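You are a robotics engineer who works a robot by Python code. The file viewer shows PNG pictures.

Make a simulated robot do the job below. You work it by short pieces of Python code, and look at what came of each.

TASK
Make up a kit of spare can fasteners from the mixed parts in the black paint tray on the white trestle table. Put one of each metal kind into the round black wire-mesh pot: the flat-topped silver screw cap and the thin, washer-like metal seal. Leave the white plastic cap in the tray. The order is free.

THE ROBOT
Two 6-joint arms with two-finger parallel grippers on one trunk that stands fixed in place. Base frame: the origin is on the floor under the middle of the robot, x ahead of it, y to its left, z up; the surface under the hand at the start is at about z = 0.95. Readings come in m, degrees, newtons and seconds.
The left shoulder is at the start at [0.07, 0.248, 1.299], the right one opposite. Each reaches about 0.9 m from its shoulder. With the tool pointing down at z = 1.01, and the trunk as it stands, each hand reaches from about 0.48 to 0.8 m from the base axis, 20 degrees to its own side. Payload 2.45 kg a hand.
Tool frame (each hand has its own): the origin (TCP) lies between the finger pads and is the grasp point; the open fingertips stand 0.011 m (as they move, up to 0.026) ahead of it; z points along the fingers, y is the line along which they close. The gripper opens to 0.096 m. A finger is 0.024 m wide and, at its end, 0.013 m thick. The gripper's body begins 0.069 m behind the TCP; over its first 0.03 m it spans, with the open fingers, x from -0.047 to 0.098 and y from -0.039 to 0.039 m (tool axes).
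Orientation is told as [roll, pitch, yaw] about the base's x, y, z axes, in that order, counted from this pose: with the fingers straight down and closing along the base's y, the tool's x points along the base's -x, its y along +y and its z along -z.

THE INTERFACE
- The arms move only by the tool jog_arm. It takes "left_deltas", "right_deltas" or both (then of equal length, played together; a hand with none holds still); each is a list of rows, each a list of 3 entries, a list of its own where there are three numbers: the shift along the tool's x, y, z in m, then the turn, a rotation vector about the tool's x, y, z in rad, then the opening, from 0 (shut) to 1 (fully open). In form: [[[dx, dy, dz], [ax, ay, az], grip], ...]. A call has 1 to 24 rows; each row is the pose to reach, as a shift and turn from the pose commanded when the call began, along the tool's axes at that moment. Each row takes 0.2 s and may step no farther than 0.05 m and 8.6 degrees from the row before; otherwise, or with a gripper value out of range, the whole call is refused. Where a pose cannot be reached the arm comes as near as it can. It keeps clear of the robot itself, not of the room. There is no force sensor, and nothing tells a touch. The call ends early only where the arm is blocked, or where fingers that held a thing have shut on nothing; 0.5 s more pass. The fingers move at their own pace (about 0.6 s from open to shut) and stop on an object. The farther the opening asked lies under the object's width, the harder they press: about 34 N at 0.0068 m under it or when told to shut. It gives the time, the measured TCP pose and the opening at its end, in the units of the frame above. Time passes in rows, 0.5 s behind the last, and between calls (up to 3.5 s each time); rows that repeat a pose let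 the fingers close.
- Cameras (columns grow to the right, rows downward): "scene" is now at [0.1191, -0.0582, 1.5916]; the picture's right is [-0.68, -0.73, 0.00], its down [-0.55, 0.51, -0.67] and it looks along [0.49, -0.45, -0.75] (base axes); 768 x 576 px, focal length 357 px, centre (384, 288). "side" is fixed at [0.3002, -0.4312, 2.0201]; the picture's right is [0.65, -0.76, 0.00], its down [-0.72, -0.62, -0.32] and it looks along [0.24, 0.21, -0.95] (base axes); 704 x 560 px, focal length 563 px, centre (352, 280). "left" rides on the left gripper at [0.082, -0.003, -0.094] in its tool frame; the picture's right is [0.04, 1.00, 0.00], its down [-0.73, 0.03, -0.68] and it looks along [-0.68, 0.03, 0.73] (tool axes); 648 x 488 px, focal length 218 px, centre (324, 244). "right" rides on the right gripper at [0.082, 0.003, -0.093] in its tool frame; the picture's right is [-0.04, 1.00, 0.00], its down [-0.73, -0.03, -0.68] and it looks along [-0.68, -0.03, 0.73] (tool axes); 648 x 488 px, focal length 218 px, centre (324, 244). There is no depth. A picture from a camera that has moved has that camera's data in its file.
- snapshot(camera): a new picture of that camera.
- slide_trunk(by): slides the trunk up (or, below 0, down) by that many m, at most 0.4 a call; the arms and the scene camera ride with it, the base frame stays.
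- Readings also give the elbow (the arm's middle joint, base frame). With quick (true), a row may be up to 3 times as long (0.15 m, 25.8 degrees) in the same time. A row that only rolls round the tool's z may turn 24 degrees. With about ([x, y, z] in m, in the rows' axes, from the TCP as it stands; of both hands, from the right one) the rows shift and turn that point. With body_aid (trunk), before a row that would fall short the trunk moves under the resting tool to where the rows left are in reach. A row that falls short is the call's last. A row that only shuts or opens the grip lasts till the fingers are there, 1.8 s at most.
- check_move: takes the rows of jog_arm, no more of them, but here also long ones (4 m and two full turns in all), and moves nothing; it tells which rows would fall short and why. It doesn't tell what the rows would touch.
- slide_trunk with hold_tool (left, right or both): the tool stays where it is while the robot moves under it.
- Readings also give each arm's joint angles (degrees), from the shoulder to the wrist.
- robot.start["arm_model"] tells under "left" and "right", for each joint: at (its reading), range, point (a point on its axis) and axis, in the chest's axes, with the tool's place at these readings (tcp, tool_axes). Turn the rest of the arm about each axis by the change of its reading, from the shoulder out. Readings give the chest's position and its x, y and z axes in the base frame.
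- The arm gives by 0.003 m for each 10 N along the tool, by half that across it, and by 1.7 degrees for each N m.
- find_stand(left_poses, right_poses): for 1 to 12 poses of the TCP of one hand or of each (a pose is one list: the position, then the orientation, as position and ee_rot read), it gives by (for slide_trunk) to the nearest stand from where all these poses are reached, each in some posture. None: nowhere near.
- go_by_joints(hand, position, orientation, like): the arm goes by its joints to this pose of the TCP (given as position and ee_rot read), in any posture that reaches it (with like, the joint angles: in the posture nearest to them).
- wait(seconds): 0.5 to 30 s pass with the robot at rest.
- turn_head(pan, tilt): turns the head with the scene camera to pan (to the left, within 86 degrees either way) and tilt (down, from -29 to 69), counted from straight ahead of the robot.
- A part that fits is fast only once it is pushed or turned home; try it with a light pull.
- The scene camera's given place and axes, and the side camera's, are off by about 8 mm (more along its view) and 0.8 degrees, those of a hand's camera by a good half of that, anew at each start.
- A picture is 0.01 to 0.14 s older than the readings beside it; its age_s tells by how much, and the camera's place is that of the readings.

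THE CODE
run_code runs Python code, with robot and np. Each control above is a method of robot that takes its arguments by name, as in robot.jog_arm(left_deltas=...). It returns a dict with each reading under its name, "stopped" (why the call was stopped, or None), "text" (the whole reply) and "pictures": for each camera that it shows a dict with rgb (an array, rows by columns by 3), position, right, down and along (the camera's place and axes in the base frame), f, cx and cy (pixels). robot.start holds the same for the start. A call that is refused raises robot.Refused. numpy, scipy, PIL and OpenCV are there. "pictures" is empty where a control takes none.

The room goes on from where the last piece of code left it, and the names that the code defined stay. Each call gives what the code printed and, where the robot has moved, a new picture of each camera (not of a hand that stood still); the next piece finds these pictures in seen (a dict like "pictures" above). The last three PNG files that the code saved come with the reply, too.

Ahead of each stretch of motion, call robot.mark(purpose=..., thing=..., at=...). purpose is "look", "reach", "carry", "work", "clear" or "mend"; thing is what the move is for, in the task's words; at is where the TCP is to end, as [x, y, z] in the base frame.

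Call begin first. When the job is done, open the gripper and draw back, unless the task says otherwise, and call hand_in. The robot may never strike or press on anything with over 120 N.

Request:
begin()

```text
The code runs in /workdir/runs/start0.
time: 0.0
left_position: [0.5639, 0.2492, 1.265]
left_ee_rot: [0.0, 0.1, 0.1]
left_finger_gap: 0.0959
left_joint angles: [151.2, 0.0, 0.0, 93.3, 0.0, -57.7, 0.0]
left_elbow: [0.2791, 0.2449, 1.6127]
right_position: [0.5638, -0.2471, 1.3238]
right_ee_rot: [0.0, 0.0, 0.0]
right_finger_gap: 0.0962
right_joint angles: [154.5, 0.0, 0.0, 87.5, 0.0, -66.8, 0.0]
right_elbow: [0.2595, -0.2477, 1.6259]
trunk travel left (down, up): [-0.784, 0.056]
chest position: [0.0043, 0.0009, 1.2991]
chest axes: [[1.0, 0.0, -0.0038], [0.0, 1.0, 0.0], [0.0038, 0.0, 1.0]]
head pan, tilt: [-42.8, 48.1]
at 0 s; pictures: scene, right, left, side
```

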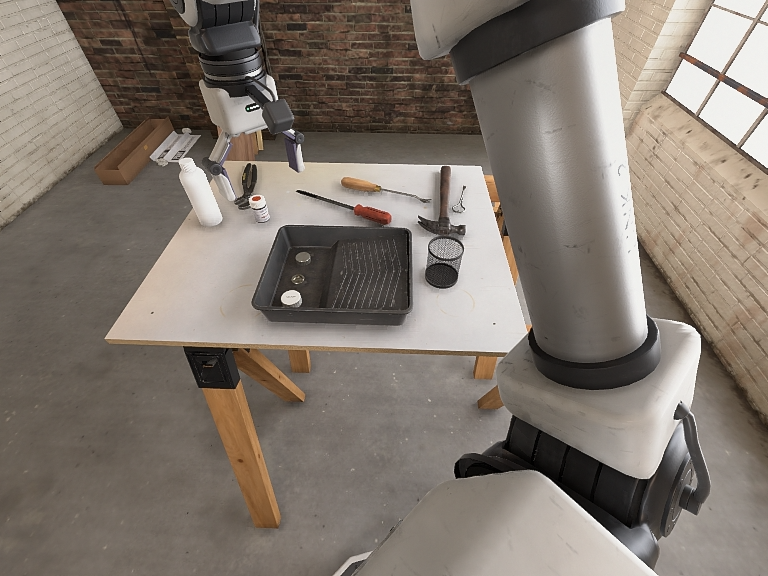

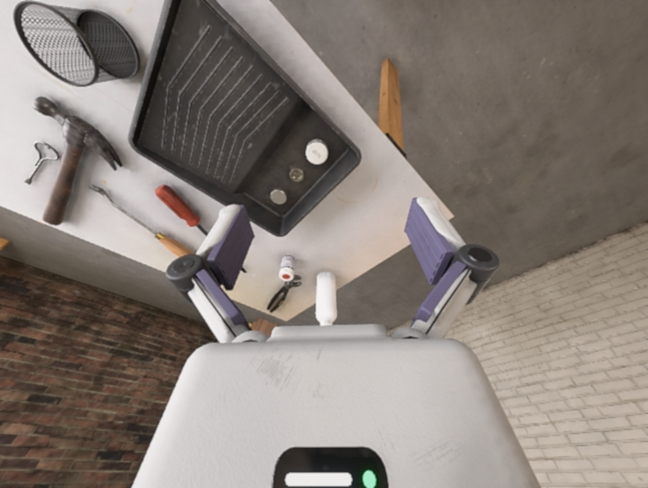

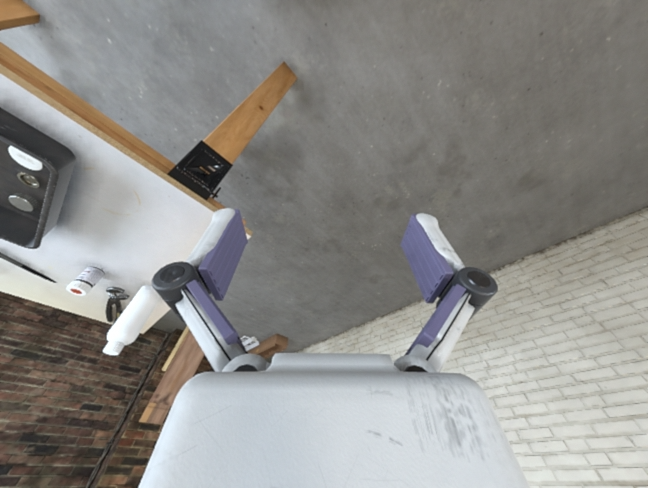

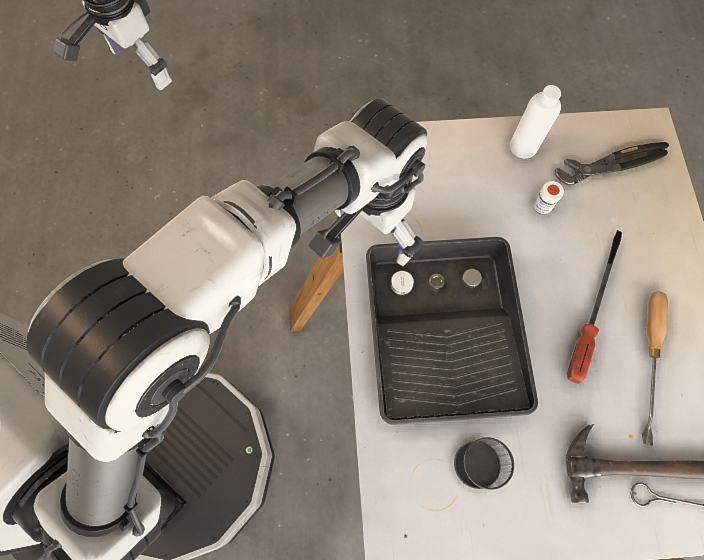

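```python
from PIL import Image
import cv2
S=robot.start
print(S.keys())
P=S['pictures']
for k,p in P.items():
    print(k,{a:(b if a!='rgb' else b.shape) for a,b in p.items()})
print(S['arm_model'])
def crop(p,box,scale,name):
    im=Image.fromarray(p['rgb']).crop(box)
    im=im.resize((int(im.width*scale),int(im.height*scale)),Image.BICUBIC); im.save(name)
crop(P['scene'],(240,210,480,340),5,'a.png')
crop(P['side'],(360,230,540,340),7,'b.png')
crop(P['right'],(230,110,380,240),7,'c.png')
```

```text
dict_keys(['stopped', 'text', 'time', 'left_position', 'left_ee_rot', 'left_finger_gap', 'left_joint angles', 'left_elbow', 'right_position', 'right_ee_rot', 'right_finger_gap', 'right_joint angles', 'right_elbow', 'trunk travel left (down, up)', 'chest position', 'chest axes', 'head pan, tilt', 'pictures', 'arm_model'])
scene {'position': array([ 0.1191, -0.0582,  1.5916]), 'right': array([-0.6789, -0.7342,  0.0026]), 'down': array([-0.5487,  0.5051, -0.6661]), 'along': array([ 0.4878, -0.4537, -0.7458]), 'f': 357.1, 'cx': 384.0, 'cy': 288.0, 'age_s': 0.136, 'rgb': (576, 768, 3)}
right {'position': array([ 0.4816, -0.2449,  1.416 ]), 'right': array([4.180e-02, 9.991e-01, 4.000e-04]), 'down': array([ 0.7359, -0.031 ,  0.6762]), 'along': array([ 0.6757, -0.0279, -0.7366]), 'f': 217.5, 'cx': 324.0, 'cy': 244.0, 'age_s': 0.115, 'rgb': (488, 648, 3)}
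left {'position': array([0.4835, 0.2465, 1.3594]), 'right': array([-4.130e-02,  9.992e-01,  3.000e-04]), 'down': array([0.7352, 0.0301, 0.6772]), 'along': array([ 0.6765,  0.0282, -0.7358]), 'f': 217.5, 'cx': 324.0, 'cy': 244.0, 'age_s': 0.122, 'rgb': (488, 648, 3)}
side {'position': array([ 0.3002, -0.4312,  2.0201]), 'right': array([ 0.6521, -0.7582,  0.    ]), 'down': array([-0.718 , -0.6175, -0.3213]), 'along': array([ 0.2436,  0.2095, -0.947 ]), 'f': 563.3, 'cx': 352.0, 'cy': 280.0, 'age_s': 0.111, 'rgb': (560, 704, 3)}
{'left': {'at': [151.18, 0.0, 0.0, 93.33, 0.0, -57.69, 0.0], 'range': [[-66.0, 170.0], [-23.0, 147.0], [0.0, 0.0], [2.0, 144.0], [-164.0, 164.0], [-115.0, 115.0], [-172.0, 172.0]], 'point': [[0.0651, 0.1759, 0.0005], [0.0651, 0.2483, 0.0005], [0.1191, 0.2483, 0.0995], [0.2722, 0.2483, 0.3156], [0.3731, 0.2483, 0.2892], [0.5527, 0.2483, 0.1772], [0.553, 0.2483, 0.1222]], 'axis': [[0.0, -1.0, 0.0], [-0.8779, 0.0, 0.4788], [0.0, 0.0, 0.0], [0.0, 1.0, -0.0001], [-0.8486, 0.0, 0.529], [0.0, -1.0, 0.0], [-0.0065, 0.0, 1.0]], 'slides': [False, False, False, False, False, False, False], 'tcp': [0.554, 0.2483, -0.0293], 'tool_axes': [[-1.0, 0.0, -0.0065], [0.0, 1.0, 0.0], [0.0065, 0.0, -1.0]]}, 'right': {'at': [154.53, 0.0, 0.0, 87.55, 0.0, -66.83, 0.0], 'range': [[-66.0, 170.0], [-23.0, 147.0], [0.0, 0.0], [2.0, 144.0], [-164.0, 164.0], [-115.0, 115.0], [-172.0, 172.0]], 'point': [[0.0651, -0.1759, 0.0005], [0.0651, -0.2482, 0.0005], [0.1132, -0.2482, 0.1025], [0.2534, -0.2482, 0.3272], [0.3572, -0.2482, 0.3171], [0.5523, -0.2482, 0.2351], [0.5527, -0.2482, 0.1801]], 'axis': [[0.0, -1.0, 0.0], [0.9044, 0.0, -0.4266], [0.0, 0.0, 0.0], [0.0, 1.0, 0.0001], [0.9218, 0.0, -0.3876], [0.0, -1.0, 0.0], [0.0065, 0.0, -1.0]], 'slides': [False, False, False, False, False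, False, False], 'tcp': [0.5537, -0.2482, 0.0285], 'tool_axes': [[-1.0, 0.0, -0.0065], [0.0, 1.0, 0.0], [0.0065, 0.0, -1.0]]}}
at 0 s; pictures: a.png, b.png, c.png
```

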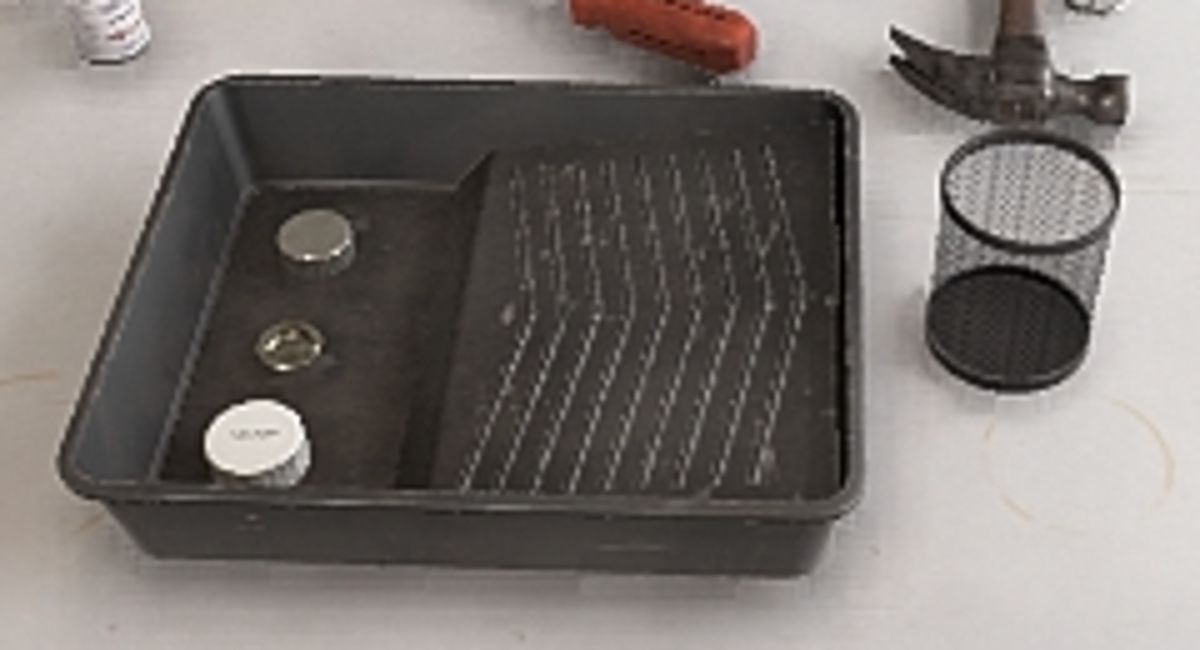

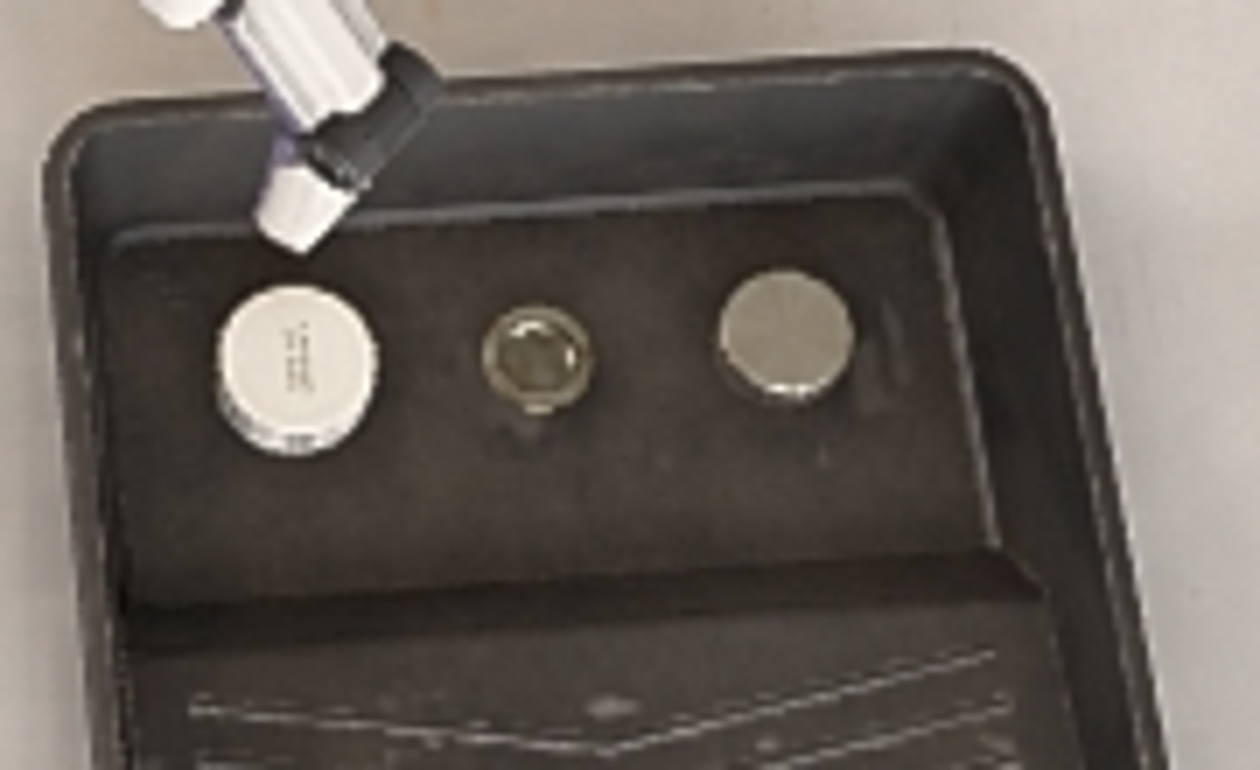

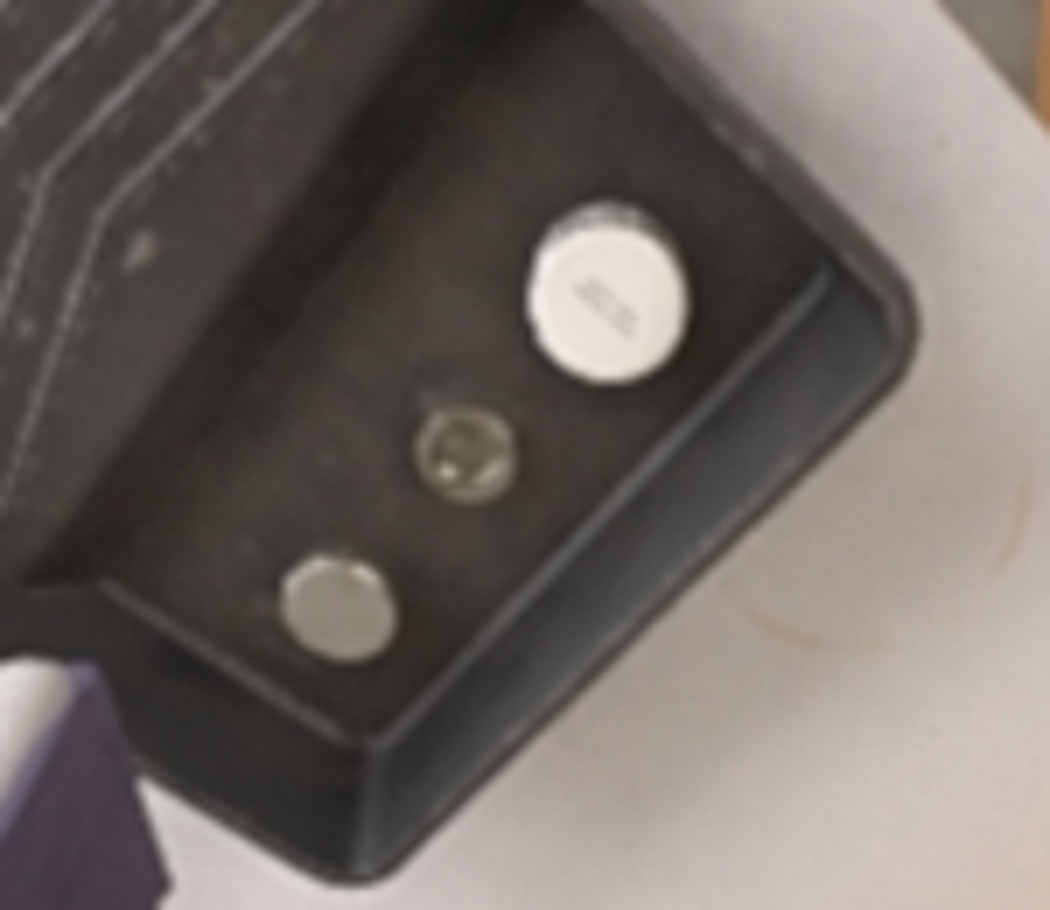

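```python
def ray(p,uv):
    d=np.array(p['along'])+np.array(p['right'])*(uv[0]-p['cx'])/p['f']+np.array(p['down'])*(uv[1]-p['cy'])/p['f']
    return np.array(p['position']),d/np.linalg.norm(d)
def proj(p,X):
    d=np.array(X)-p['position']; z=d@p['along']
    return np.stack([p['cx']+p['f']*(d@p['right'])/z,p['cy']+p['f']*(d@p['down'])/z],-1)
def tri(obs):
    A=np.zeros((3,3));b=np.zeros(3)
    for p,uv in obs:
        o,d=ray(p,uv);M=np.eye(3)-np.outer(d,d);A+=M;b+=M@o
    X=np.linalg.solve(A,b)
    return X.round(4),[ (proj(p,X)-uv).round(1) for p,uv in obs]
def onz(p,uv,z):
    o,d=ray(p,uv);return o+d*(z-o[2])/d[2]
sc=lambda u,v:(P['scene'],(240+u/5,210+v/5))
sd=lambda u,v:(P['side'],(360+u/7,230+v/7))
rt=lambda u,v:(P['right'],(230+u/7,110+v/7))
print('cap',tri([sc(315,236),sd(786,331),rt(339,610)]))
print('seal',tri([sc(289,345),sd(537,358),rt(466,455)]))
print('white',tri([sc(255,438),sd(299,358),rt(608,303)]))
print('floor corner far-left',tri([sc(250,187),sd(925,195),rt(368,745)]))
print('floor corner far-right',tri([sc(455,188),sd(997,550),rt(105,583)]))
print('ramp start far',tri([sc(495,152),sd(1045,595),rt(22,582)]))
print('rim far-left',tri([sc(210,82),sd(1020,70),rt(355,880)]))
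print('rim near-left',tri([sc(66,480),sd(66,122),rt(912,328)]))
crop(P['left'],(0,110,120,260),7,'a.png')
crop(P['side'],(440,420,540,510),9,'b.png')
crop(P['right'],(0,0,160,110),7,'c.png')
```

```text
cap (array([ 0.7429, -0.3663,  0.959 ]), [array([3.4, 1. ]), array([-0.5, -5.8]), array([-1. , -0.7])])
seal (array([ 0.6925, -0.3166,  0.9529]), [array([3.9, 0.9]), array([-0.5, -5.9]), array([-0.8, -0.7])])
white (array([ 0.643 , -0.2674,  0.9654]), [array([4. , 0.9]), array([-0.6, -5.4]), array([-0.7, -0.5])])
floor corner far-left (array([ 0.8088, -0.3695,  0.9463]), [array([4.1, 1.2]), array([-1.1, -6.3]), array([-0.9, -0.2])])
floor corner far-right (array([ 0.7371, -0.45  ,  0.9439]), [array([3.4, 1.2]), array([-0.2, -6.6]), array([-1.4, -0.9])])
ramp start far (array([ 0.7247, -0.4683,  0.966 ]), [array([2.9, 1.4]), array([-0.3, -5.8]), array([-1.5, -0.5])])
rim far-left (array([ 0.8284, -0.3702,  1.0039]), [array([4. , 1.7]), array([-1.5, -6.1]), array([-1.3,  0.4])])
rim near-left (array([ 0.638 , -0.1832,  1.011 ]), [array([4.8, 0.7]), array([-0.8, -4.4]), array([0.5, 0.3])])
at 0 s; pictures: a.png, b.png, c.png
```

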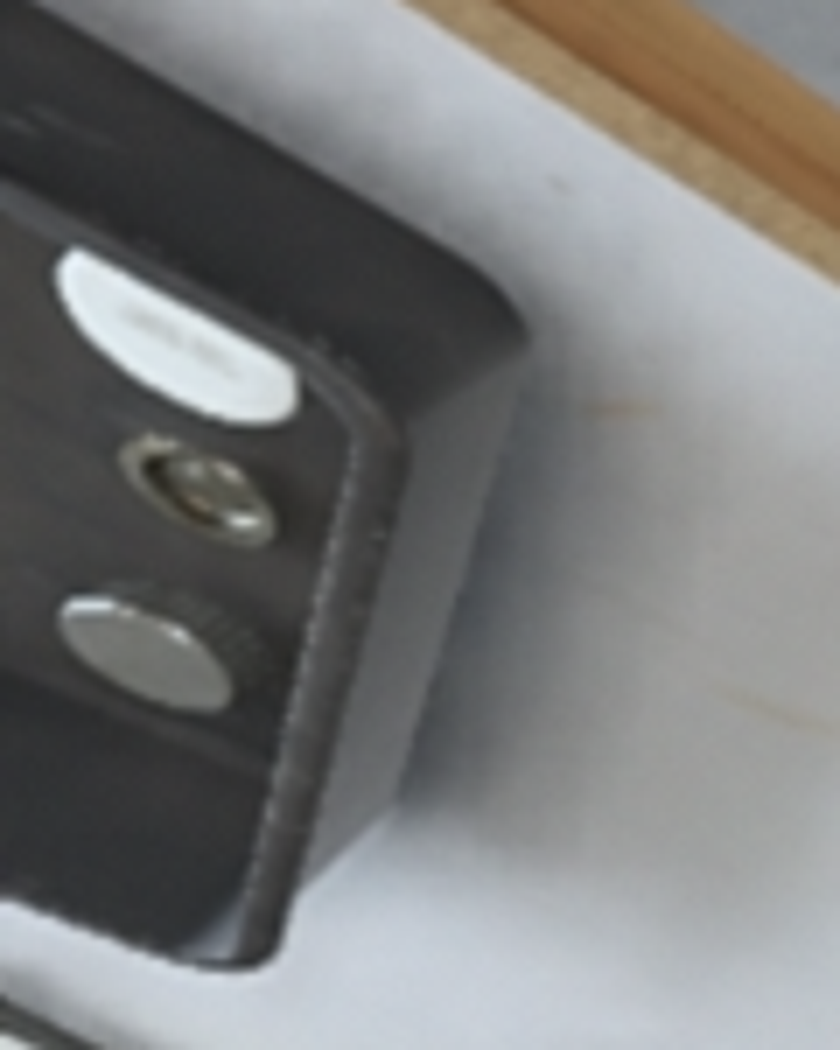

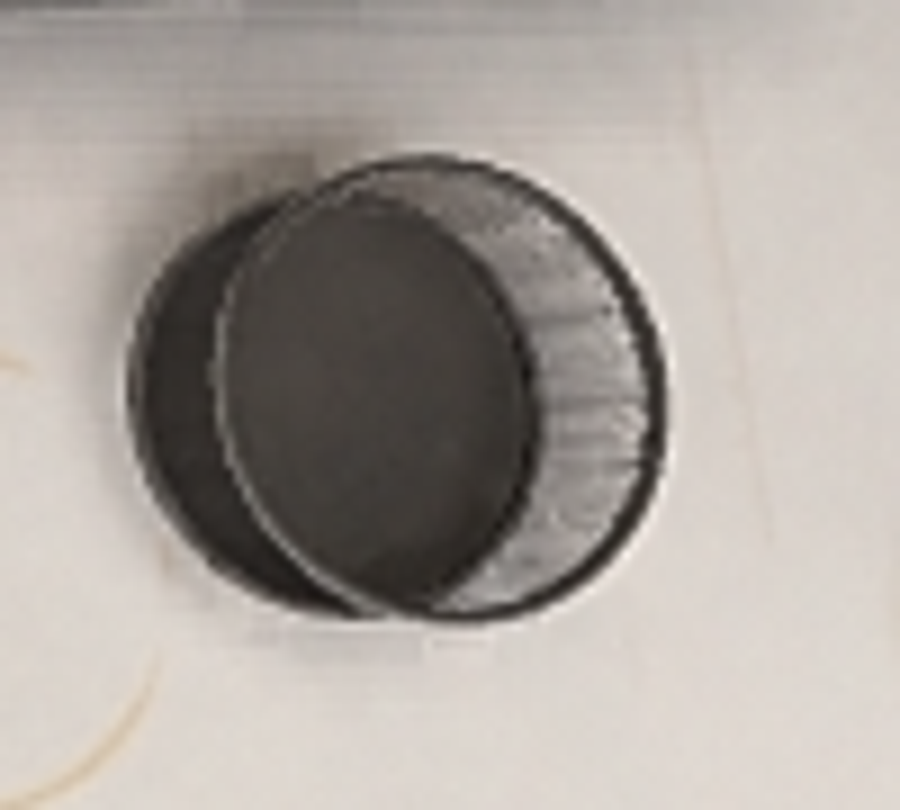

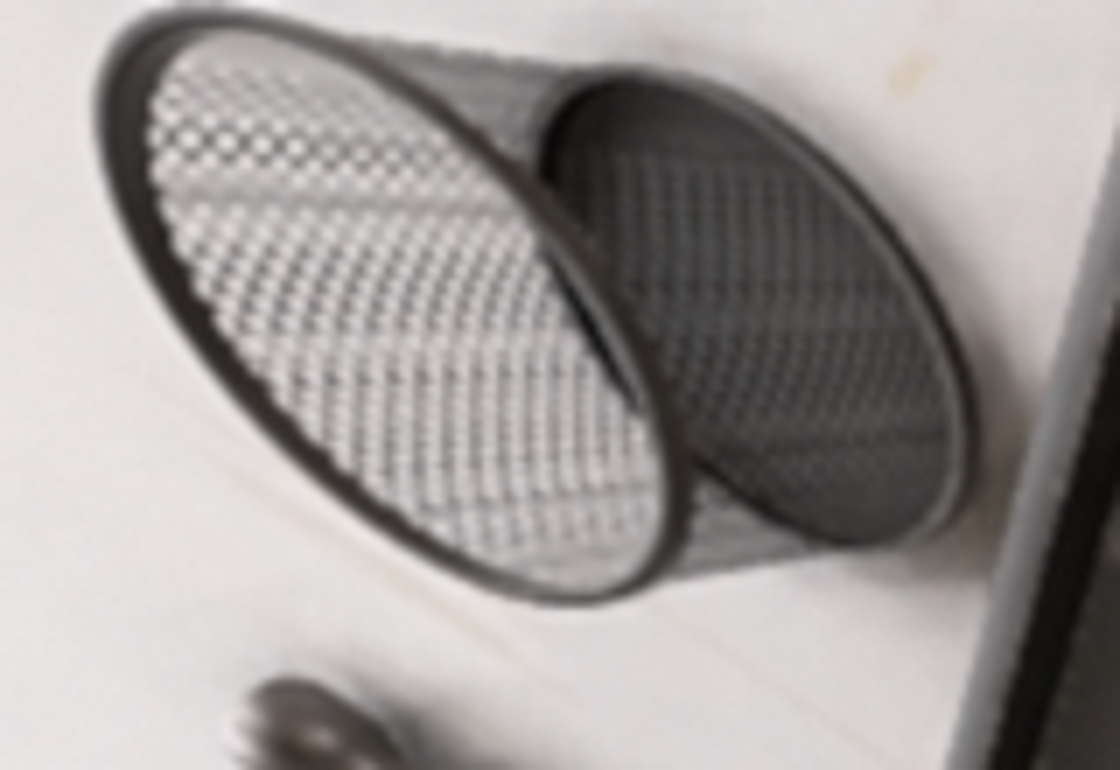

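```python
from scipy.optimize import least_squares
from scipy.spatial.transform import Rotation as Rot
lf=lambda u,v:('left',(u/7,110+v/7))
sc=lambda u,v:('scene',(240+u/5,210+v/5))
sd=lambda u,v:('side',(360+u/7,230+v/7))
rt=lambda u,v:('right',(230+u/7,110+v/7))
sd2=lambda u,v:('side',(440+u/9,420+v/9))
rt2=lambda u,v:('right',(u/7,v/7))
OBS={'cap':[sc(315,236),sd(786,331),rt(339,610),lf(147,654)],
'seal':[sc(289,345),sd(537,358),rt(466,455),lf(198,490)],
'white':[sc(255,438),sd(299,358),rt(608,303),lf(180,342)],
'fl':[sc(250,187),sd(925,195),rt(368,745)],
'fr':[sc(455,188),sd(997,550),rt(105,583)],
'ramp':[sc(495,152),sd(1045,595),rt(22,582)],
'rimfl':[sc(210,82),sd(1020,70),rt(355,880),lf(262,958)],
'rimnl':[sc(66,480),sd(66,122),rt(912,328)],
'pottop':[sc(1029,192),sd2(438,388),rt2(400,310)],
'potbot':[sc(1008,327),sd2(333,402),rt2(762,311)],
'pill':[('scene',(257.5,198.5)),('side',(553.5,189.5)),('right',(286.5,276)),('left',(75.5,291.5))],
'sdtip':[('scene',(296.5,191)),('side',(619,231)),('left',(56,282))],
}
def adj(p,x):
    R=Rot.from_rotvec(x[3:6]).as_matrix();q=dict(p)
    q['position']=p['position']+x[:3]
    for k in('right','down','along'):q[k]=R@p[k]
    return q
cams=['scene','side','right','left'];names=list(OBS)
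sig={'scene':(.006,.010),'side':(.006,.010),'right':(.003,.005),'left':(.003,.005)}
def res(x):
    r=[];C={c:adj(P[c],x[6*i:6*i+6]) for i,c in enumerate(cams)}
    for i,c in enumerate(cams):
        r+=list(x[6*i:6*i+3]/sig[c][0])+list(x[6*i+3:6*i+6]/sig[c][1])
    for j,n in enumerate(names):
        X=x[24+3*j:27+3*j]
        for c,uv in OBS[n]: r+=list((proj(C[c],X)-uv)/(0.4 if n in('cap','seal','white') else 0.9))
    return np.array(r)
x0=np.concatenate([np.zeros(24)]+[tri([(P[c],uv) for c,uv in OBS[n]])[0] for n in names])
s=least_squares(res,x0)
print(s.cost, s.x[:24].reshape(4,6).round(4))
cov=np.linalg.inv(s.jac.T@s.jac)
PT={n:s.x[24+3*j:27+3*j] for j,n in enumerate(names)}
for j,n in enumerate(names):print(n,PT[n].round(4),np.sqrt(np.diag(cov)[24+3*j:27+3*j]).round(4))
C0={c:adj(P[c],s.x[6*i:6*i+6]) for i,c in enumerate(cams)}
for n,w in(('cap',135/7),('seal',113/7),('white',160/7),('pottop',460/9),('potbot',420/9)):
    print(n,w*((PT[n]-C0['side']['position'])@C0['side']['along'])/563.3)
```

```text
14.09488450179937 [[-0.0001 -0.0055 -0.0003 -0.003   0.0009 -0.0001]
 [ 0.0026  0.0023 -0.0033  0.0042 -0.0111  0.0028]
 [ 0.0023 -0.0008  0.0035 -0.0021 -0.0024 -0.0037]
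 [-0.0029  0.0017 -0.0026  0.0049  0.0039 -0.0025]]
cap [ 0.7463 -0.3667  0.9646] [0.0039 0.0038 0.0051]
seal [ 0.6966 -0.3174  0.9573] [0.0035 0.0035 0.005 ]
white [ 0.6477 -0.2683  0.9699] [0.0032 0.0033 0.0048]
fl [ 0.8132 -0.3704  0.9505] [0.0054 0.0041 0.0071]
fr [ 0.7398 -0.4497  0.9506] [0.0046 0.0044 0.0066]
ramp [ 0.7273 -0.4674  0.9732] [0.0044 0.0044 0.0062]
rimfl [ 0.8357 -0.3717  1.0032] [0.0046 0.004  0.0052]
rimnl [ 0.6435 -0.1842  1.0126] [0.0038 0.0031 0.0062]
pottop [ 0.4696 -0.5861  1.0441] [0.0029 0.0046 0.0045]
potbot [ 0.4698 -0.5869  0.9533] [0.0031 0.0049 0.0054]
pill [ 0.9798 -0.381   1.0162] [0.0058 0.0042 0.0054]
sdtip [ 1.0369 -0.5352  0.9459] [0.0068 0.0055 0.0067]
cap 0.03828546558430097
seal 0.03218578863403605
white 0.04501414893352613
pottop 0.08403500916822616
potbot 0.08381771413033551
at 0 s; pictures: none, as the robot has not moved
```

```python
R0=np.diag([-1.,1,-1])
def Rof(e): return Rot.from_euler('xyz',e,degrees=True).as_matrix()@R0
def toolcam(p,pos,e):
    R=Rof(e);q=dict(p);q['position']=R.T@(p['position']-np.array(pos))
    for k in('right','down','along'):q[k]=R.T@p[k]
    return q
TC=toolcam(P['right'],S['right_position'],S['right_ee_rot'])
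def onx(p,uv,x):
    o,d=ray(p,uv);return (o+d*(x-o[0])/d[0]).round(4)
crop(P['right'],(150,180,300,360),6,'a.png')
crop(P['right'],(370,180,520,360),6,'b.png')
crop(P['scene'],(180,60,330,220),7,'c.png')
for uv in[(243,205),(222,208),(414,197),(437,200),(183,268),(166,272),(480,258),(499,260),(252,237),(405,229),(250,338),(402,334)]:
    print(uv,onx(TC,uv,.012),onx(TC,uv,.016),onx(TC,uv,-.012))
```

```text
(243, 205) [ 0.012  -0.0502  0.0218] [ 0.016  -0.0472  0.0153] [-0.012  -0.0681  0.0608]
(222, 208) [ 0.012  -0.0624  0.0193] [ 0.016  -0.0587  0.013 ] [-0.012  -0.0844  0.0574]
(414, 197) [0.012  0.0538 0.0238] [0.016  0.0508 0.0172] [-0.012   0.0714  0.0635]
(437, 200) [0.012  0.0659 0.0195] [0.016  0.0622 0.0132] [-0.012   0.0876  0.0577]
(183, 268) [ 0.012  -0.0631 -0.0285] [ 0.016  -0.0594 -0.0321] [-0.012  -0.0854 -0.0067]
(166, 272) [ 0.012  -0.0697 -0.0306] [ 0.016  -0.0656 -0.0341] [-0.012  -0.0942 -0.0095]
(480, 258) [ 0.012   0.0662 -0.0276] [ 0.016   0.0626 -0.0313] [-0.012   0.0881 -0.0055]
(499, 260) [ 0.012   0.0733 -0.0291] [ 0.016   0.0693 -0.0327] [-0.012   0.0977 -0.0075]
(252, 237) [ 0.012  -0.0371 -0.0088] [ 0.016  -0.0349 -0.0135] [-0.012  -0.0506  0.0198]
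(405, 229) [ 0.012   0.0402 -0.0064] [ 0.016   0.038  -0.0113] [-0.012   0.0531  0.023 ]
(250, 338) [ 0.012  -0.0251 -0.0603] [ 0.016  -0.0236 -0.0622] [-0.012  -0.0345 -0.0495]
(402, 334) [ 0.012   0.0246 -0.06  ] [ 0.016   0.0233 -0.0618] [-0.012   0.0323 -0.049 ]
at 0 s; pictures: a.png, b.png, c.png
```

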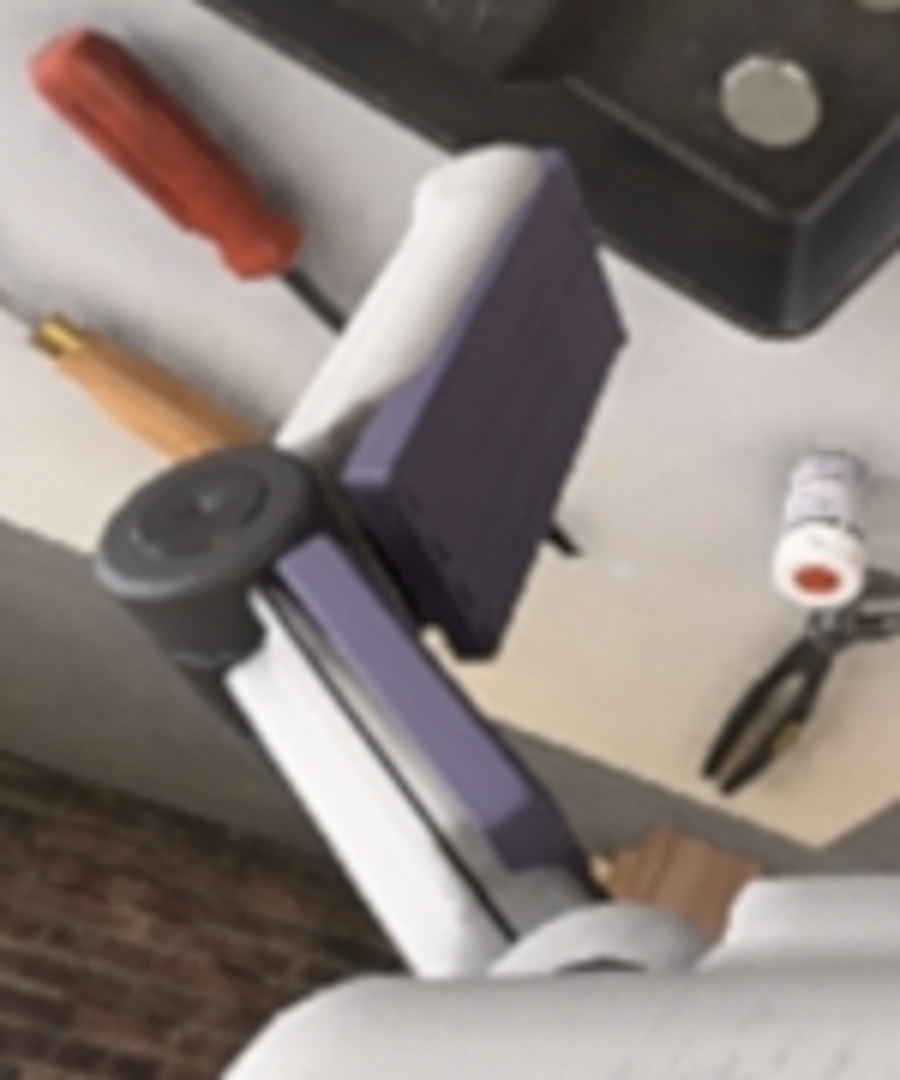

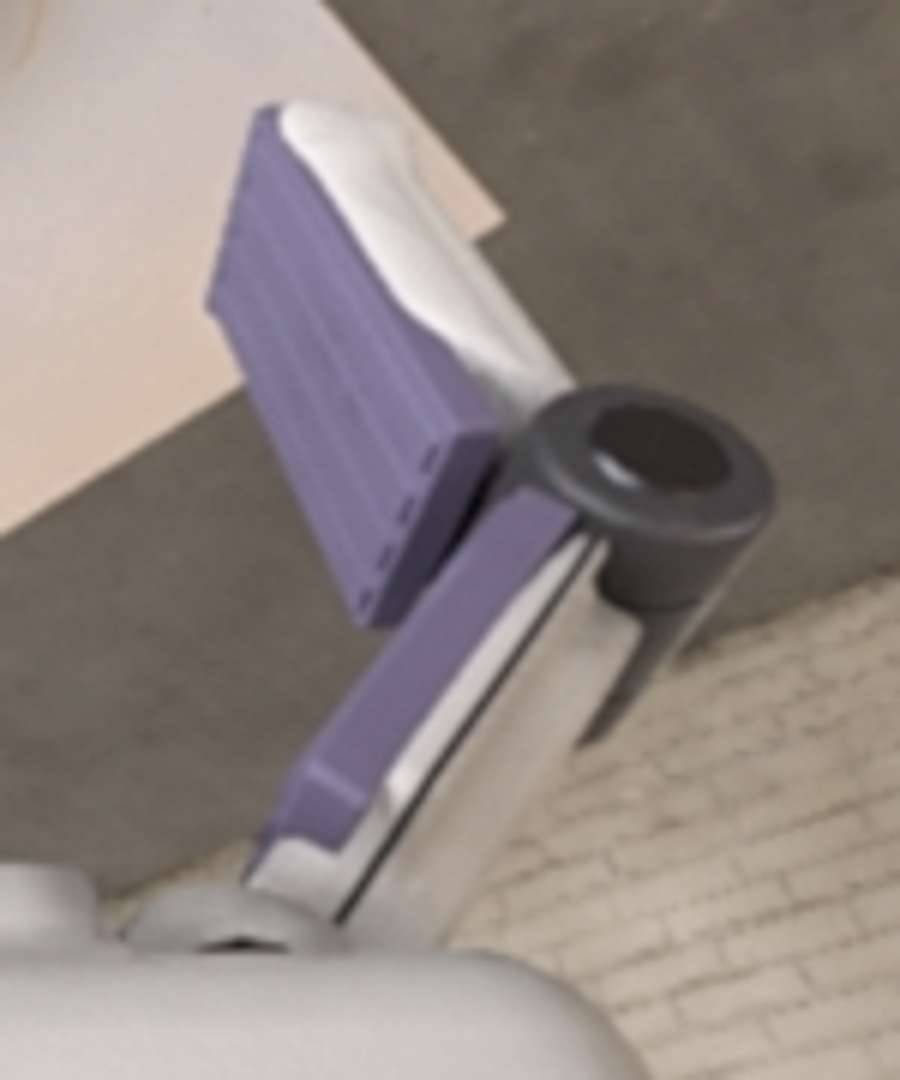

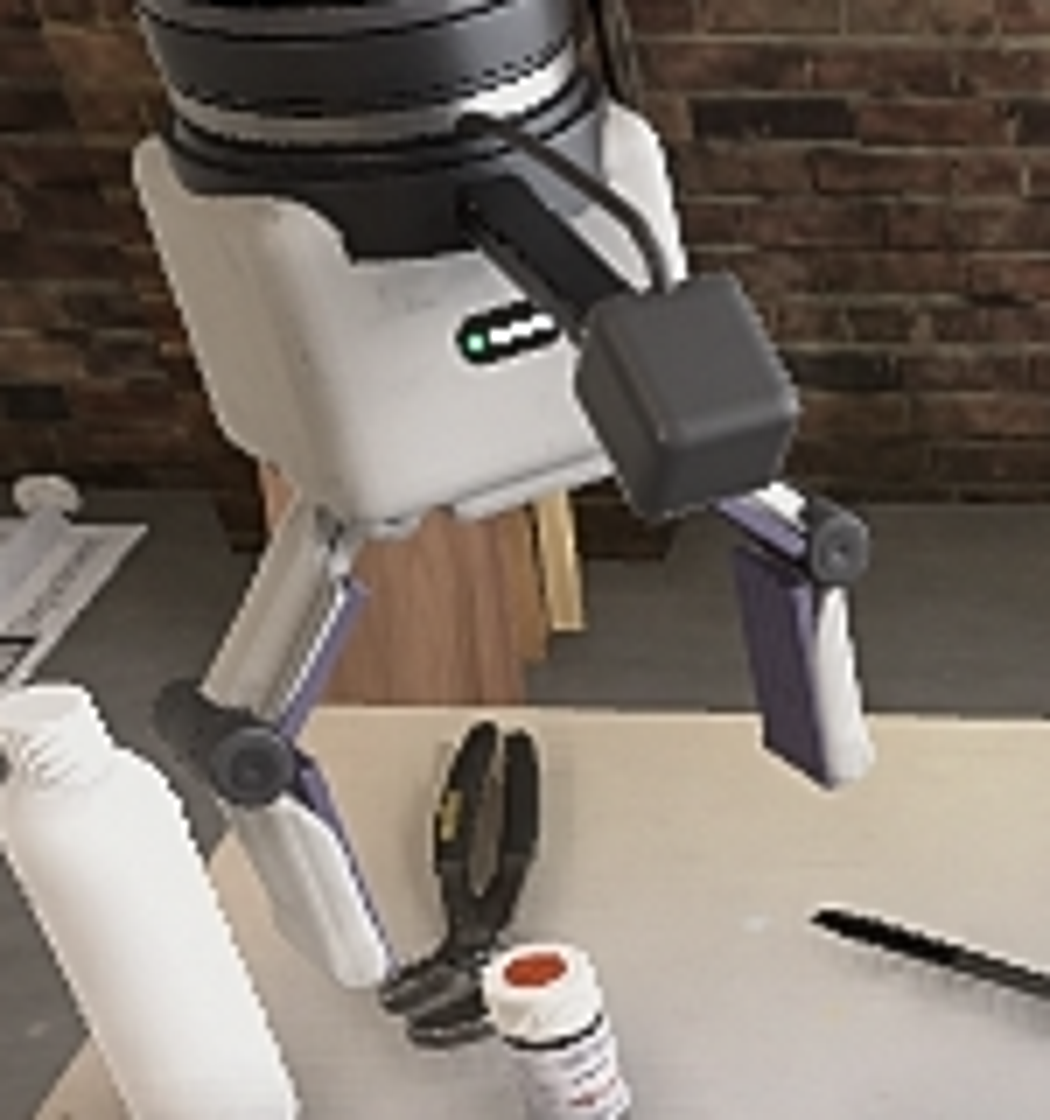

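```python
for yaw in(46,-44):
    poses=[[.746,-.367,.978,0,0,yaw],[.746,-.367,1.10,0,0,yaw],[.697,-.317,.976,0,0,yaw],[.697,-.317,1.10,0,0,yaw],[.47,-.586,1.04,0,0,yaw],[.47,-.586,1.12,0,0,yaw]]
    try: print(robot.find_stand(right_poses=poses)['text'])
    except Exception as e: print('E',e)
cmd={'p':np.array(S['right_position']),'R':Rof(S['right_ee_rot']),'g':1.0}
def row(p,R,g):
    return [list(map(float,cmd['R'].T@(np.array(p)-cmd['p']))),list(map(float,Rot.from_matrix(cmd['R'].T@R).as_rotvec())),float(g)]
for yaw in(46,):
    Rg=Rof([0,0,yaw])
    pts=[[.697,-.317,1.07],[.697,-.317,.976],[.697,-.317,1.10],[.47,-.586,1.1],[.47,-.586,1.04],[.47,-.586,1.1],[.746,-.367,1.08],[.746,-.367,.978],[.755,-.372,.975]]
    print(robot.check_move(right_deltas=[row(p,Rg,.55) for p in pts])['text'])
```

```text
by: None
by: None
right hand would fall short: row 8, 9 (row 8: the arm is stretched; short by 0.023 m and 0.0 degrees; no clear posture reaches the last pose from here; it does with the tool turned by [-21.0, -22.0, 0.0] degrees about the base axes; with body_aid the robot looks for a place from which the rows are in reach)
at 0 s; pictures: scene, side
```

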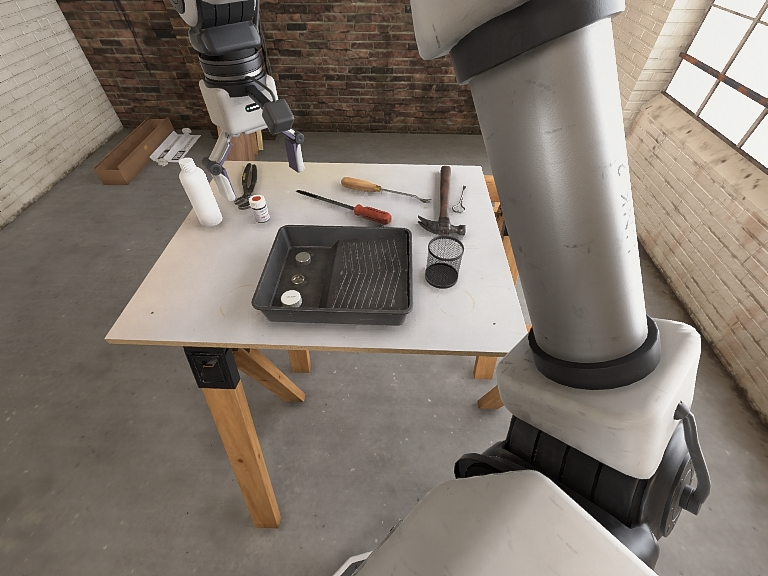

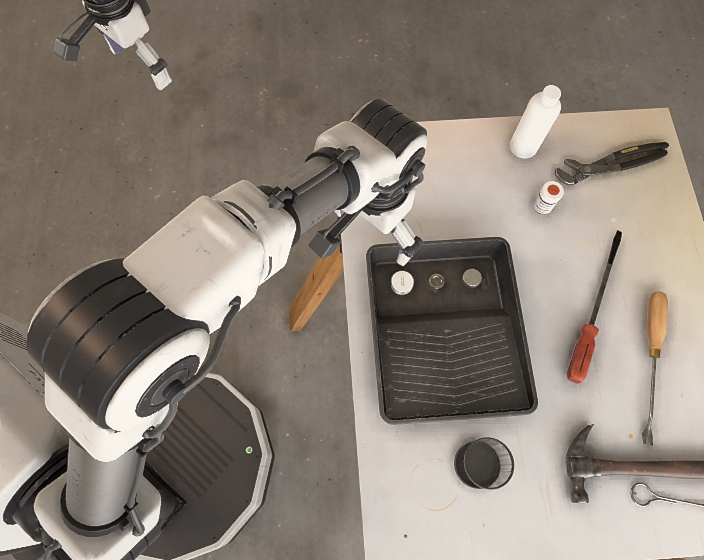

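```python
from scipy.spatial.transform import Slerp
from scipy.interpolate import CubicSpline, PchipInterpolator
def ease(n):
    t=np.arange(1,n+1)/n
    return 0.35*t+0.65*(3*t**2-2*t**3)
def bez(ctrl,t):
    c=np.array(ctrl,float)
    while len(c)>1:c=c[:-1]*(1-t)+c[1:]*t
    return c[0]
def path(ctrl,R1,g1,n,rs=(0,1),gs=(0,1),start=None):
    st=start or (cmd['p'],cmd['R'],cmd['g'])
    ctrl=[st[0]]+list(ctrl)
    tt=np.linspace(0,1,300);pp=np.array([bez(ctrl,t) for t in tt])
    L=np.r_[0,np.cumsum(np.linalg.norm(np.diff(pp,axis=0),axis=1))]+tt*1e-9
    sl=Slerp([0,1],Rot.from_matrix([st[1],R1]));out=[]
    for s_ in ease(n):
        p=bez(ctrl,np.interp(s_*L[-1],L,tt))
        a=np.clip((s_-rs[0])/(rs[1]-rs[0]),0,1);b=np.clip((s_-gs[0])/(gs[1]-gs[0]),0,1)
        out.append((p,sl(a).as_matrix(),st[2]+(g1-st[2])*b))
    return out
LOG=[]
def check(W): print(robot.check_move(right_deltas=[row(*w) for w in W])['text'])
def go(W):
    r=robot.jog_arm(right_deltas=[row(*w) for w in W])
    cmd['p'],cmd['R'],cmd['g']=np.array(W[-1][0]),W[-1][1],W[-1][2]
    LOG.append(r)
    print('stopped',r['stopped'],'t',r['time'],'cmd',cmd['p'].round(4),'pos',r['right_position'],r['right_ee_rot'],'gap',r['right_finger_gap'],r['right_joint angles'],r['chest position'])
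    return r
Rc=Rof([0,-10,15])
capG=np.array([.7463,-.3667,.957])-Rc[:,2]*.021
pre=capG-Rc[:,2]*.065
print(capG,pre)
W=path([pre-Rc[:,2]*.14+np.array([-.03,.03,0]),pre],Rc,.056/.096,11,rs=(0,.85),gs=(0.1,.8))
print(np.linalg.norm(np.diff([cmd['p']]+[w[0] for w in W],axis=0),axis=1).round(3))
check(W+[(capG,Rc,.5),(capG+[.008,-.005,-.004],Rc,.5)])
```

```text
[ 0.74277764 -0.36764381  0.97768096] [ 0.73187511 -0.37056514  1.04169347]
[0.017 0.026 0.033 0.038 0.041 0.043 0.041 0.038 0.033 0.026 0.017]
every row is in reach
at 0 s; pictures: scene, side
```

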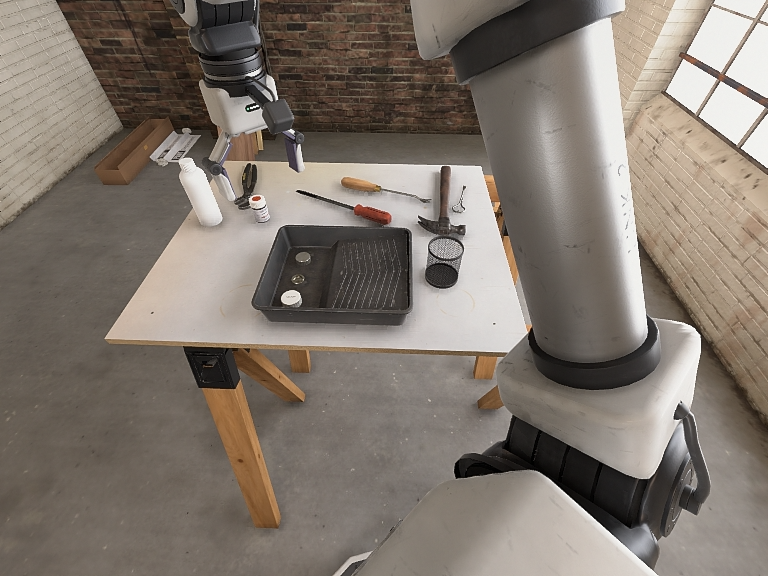

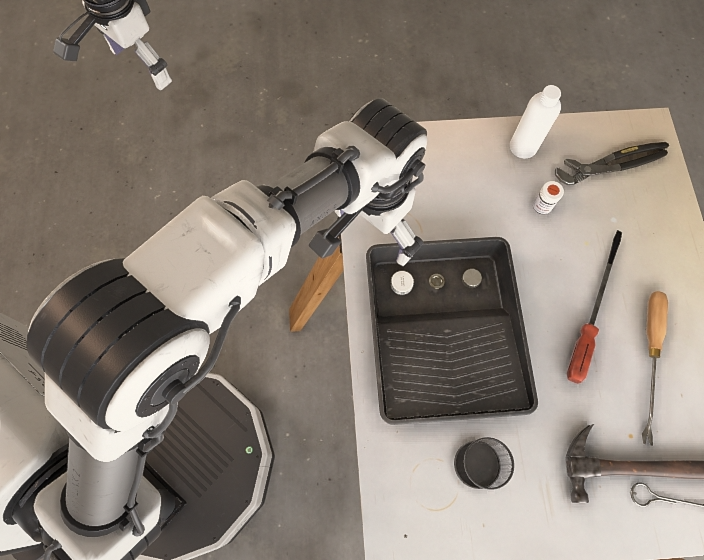

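```python
robot.mark(purpose="reach",thing="flat-topped silver screw cap",at=[float(v) for v in capG])
r1=go(W)
```

```text
stopped None t 2.7 cmd [ 0.7319 -0.3706  1.0417] pos [0.7332, -0.3715, 1.0415] [0.0, -10.0, 15.0] gap 0.0564 [110.7, 13.2, 0.0, 54.8, 0.2, -46.3, -27.9] [0.0054, -0.0006, 1.2991]
at 3 s; pictures: scene, right, side
```

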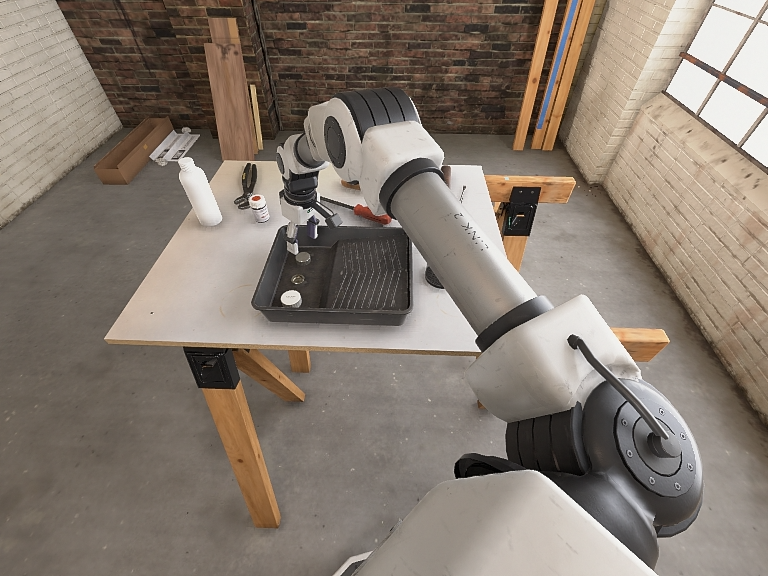

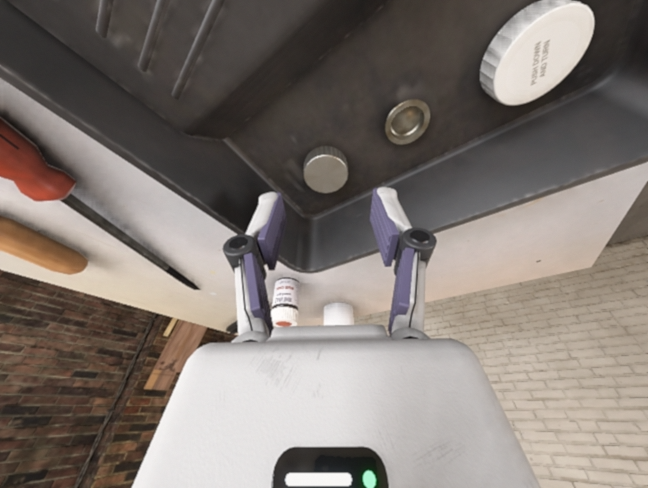

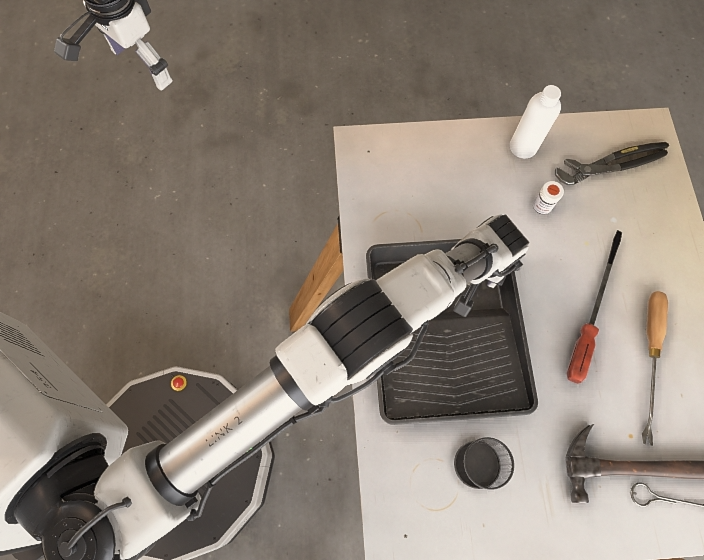

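```python
P1=dict(seen)
print({k:v for k,v in P1['right'].items() if k!='rgb'})
print({k:v for k,v in P1['scene'].items() if k!='rgb'})
crop(P1['right'],(290,85,450,205),8,'a.png')
crop(P1['right'],(210,170,450,350),5,'b.png')
crop(P1['scene'],(265,195,345,315),10,'c.png')
```

```text
{'position': array([ 0.6381, -0.3953,  1.1186]), 'right': array([-0.2221,  0.975 ,  0.0088]), 'down': array([0.5923, 0.1278, 0.7955]), 'along': array([ 0.7745,  0.1819, -0.6058]), 'f': 217.5, 'cx': 324.0, 'cy': 244.0, 'age_s': 0.111}
{'position': array([ 0.1206, -0.0591,  1.5915]), 'right': array([-0.679 , -0.7342,  0.0028]), 'down': array([-0.5494,  0.5055, -0.6653]), 'along': array([ 0.487 , -0.4533, -0.7466]), 'f': 357.1, 'cx': 384.0, 'cy': 288.0, 'age_s': 0.131}
at 3 s; pictures: a.png, b.png, c.png
```

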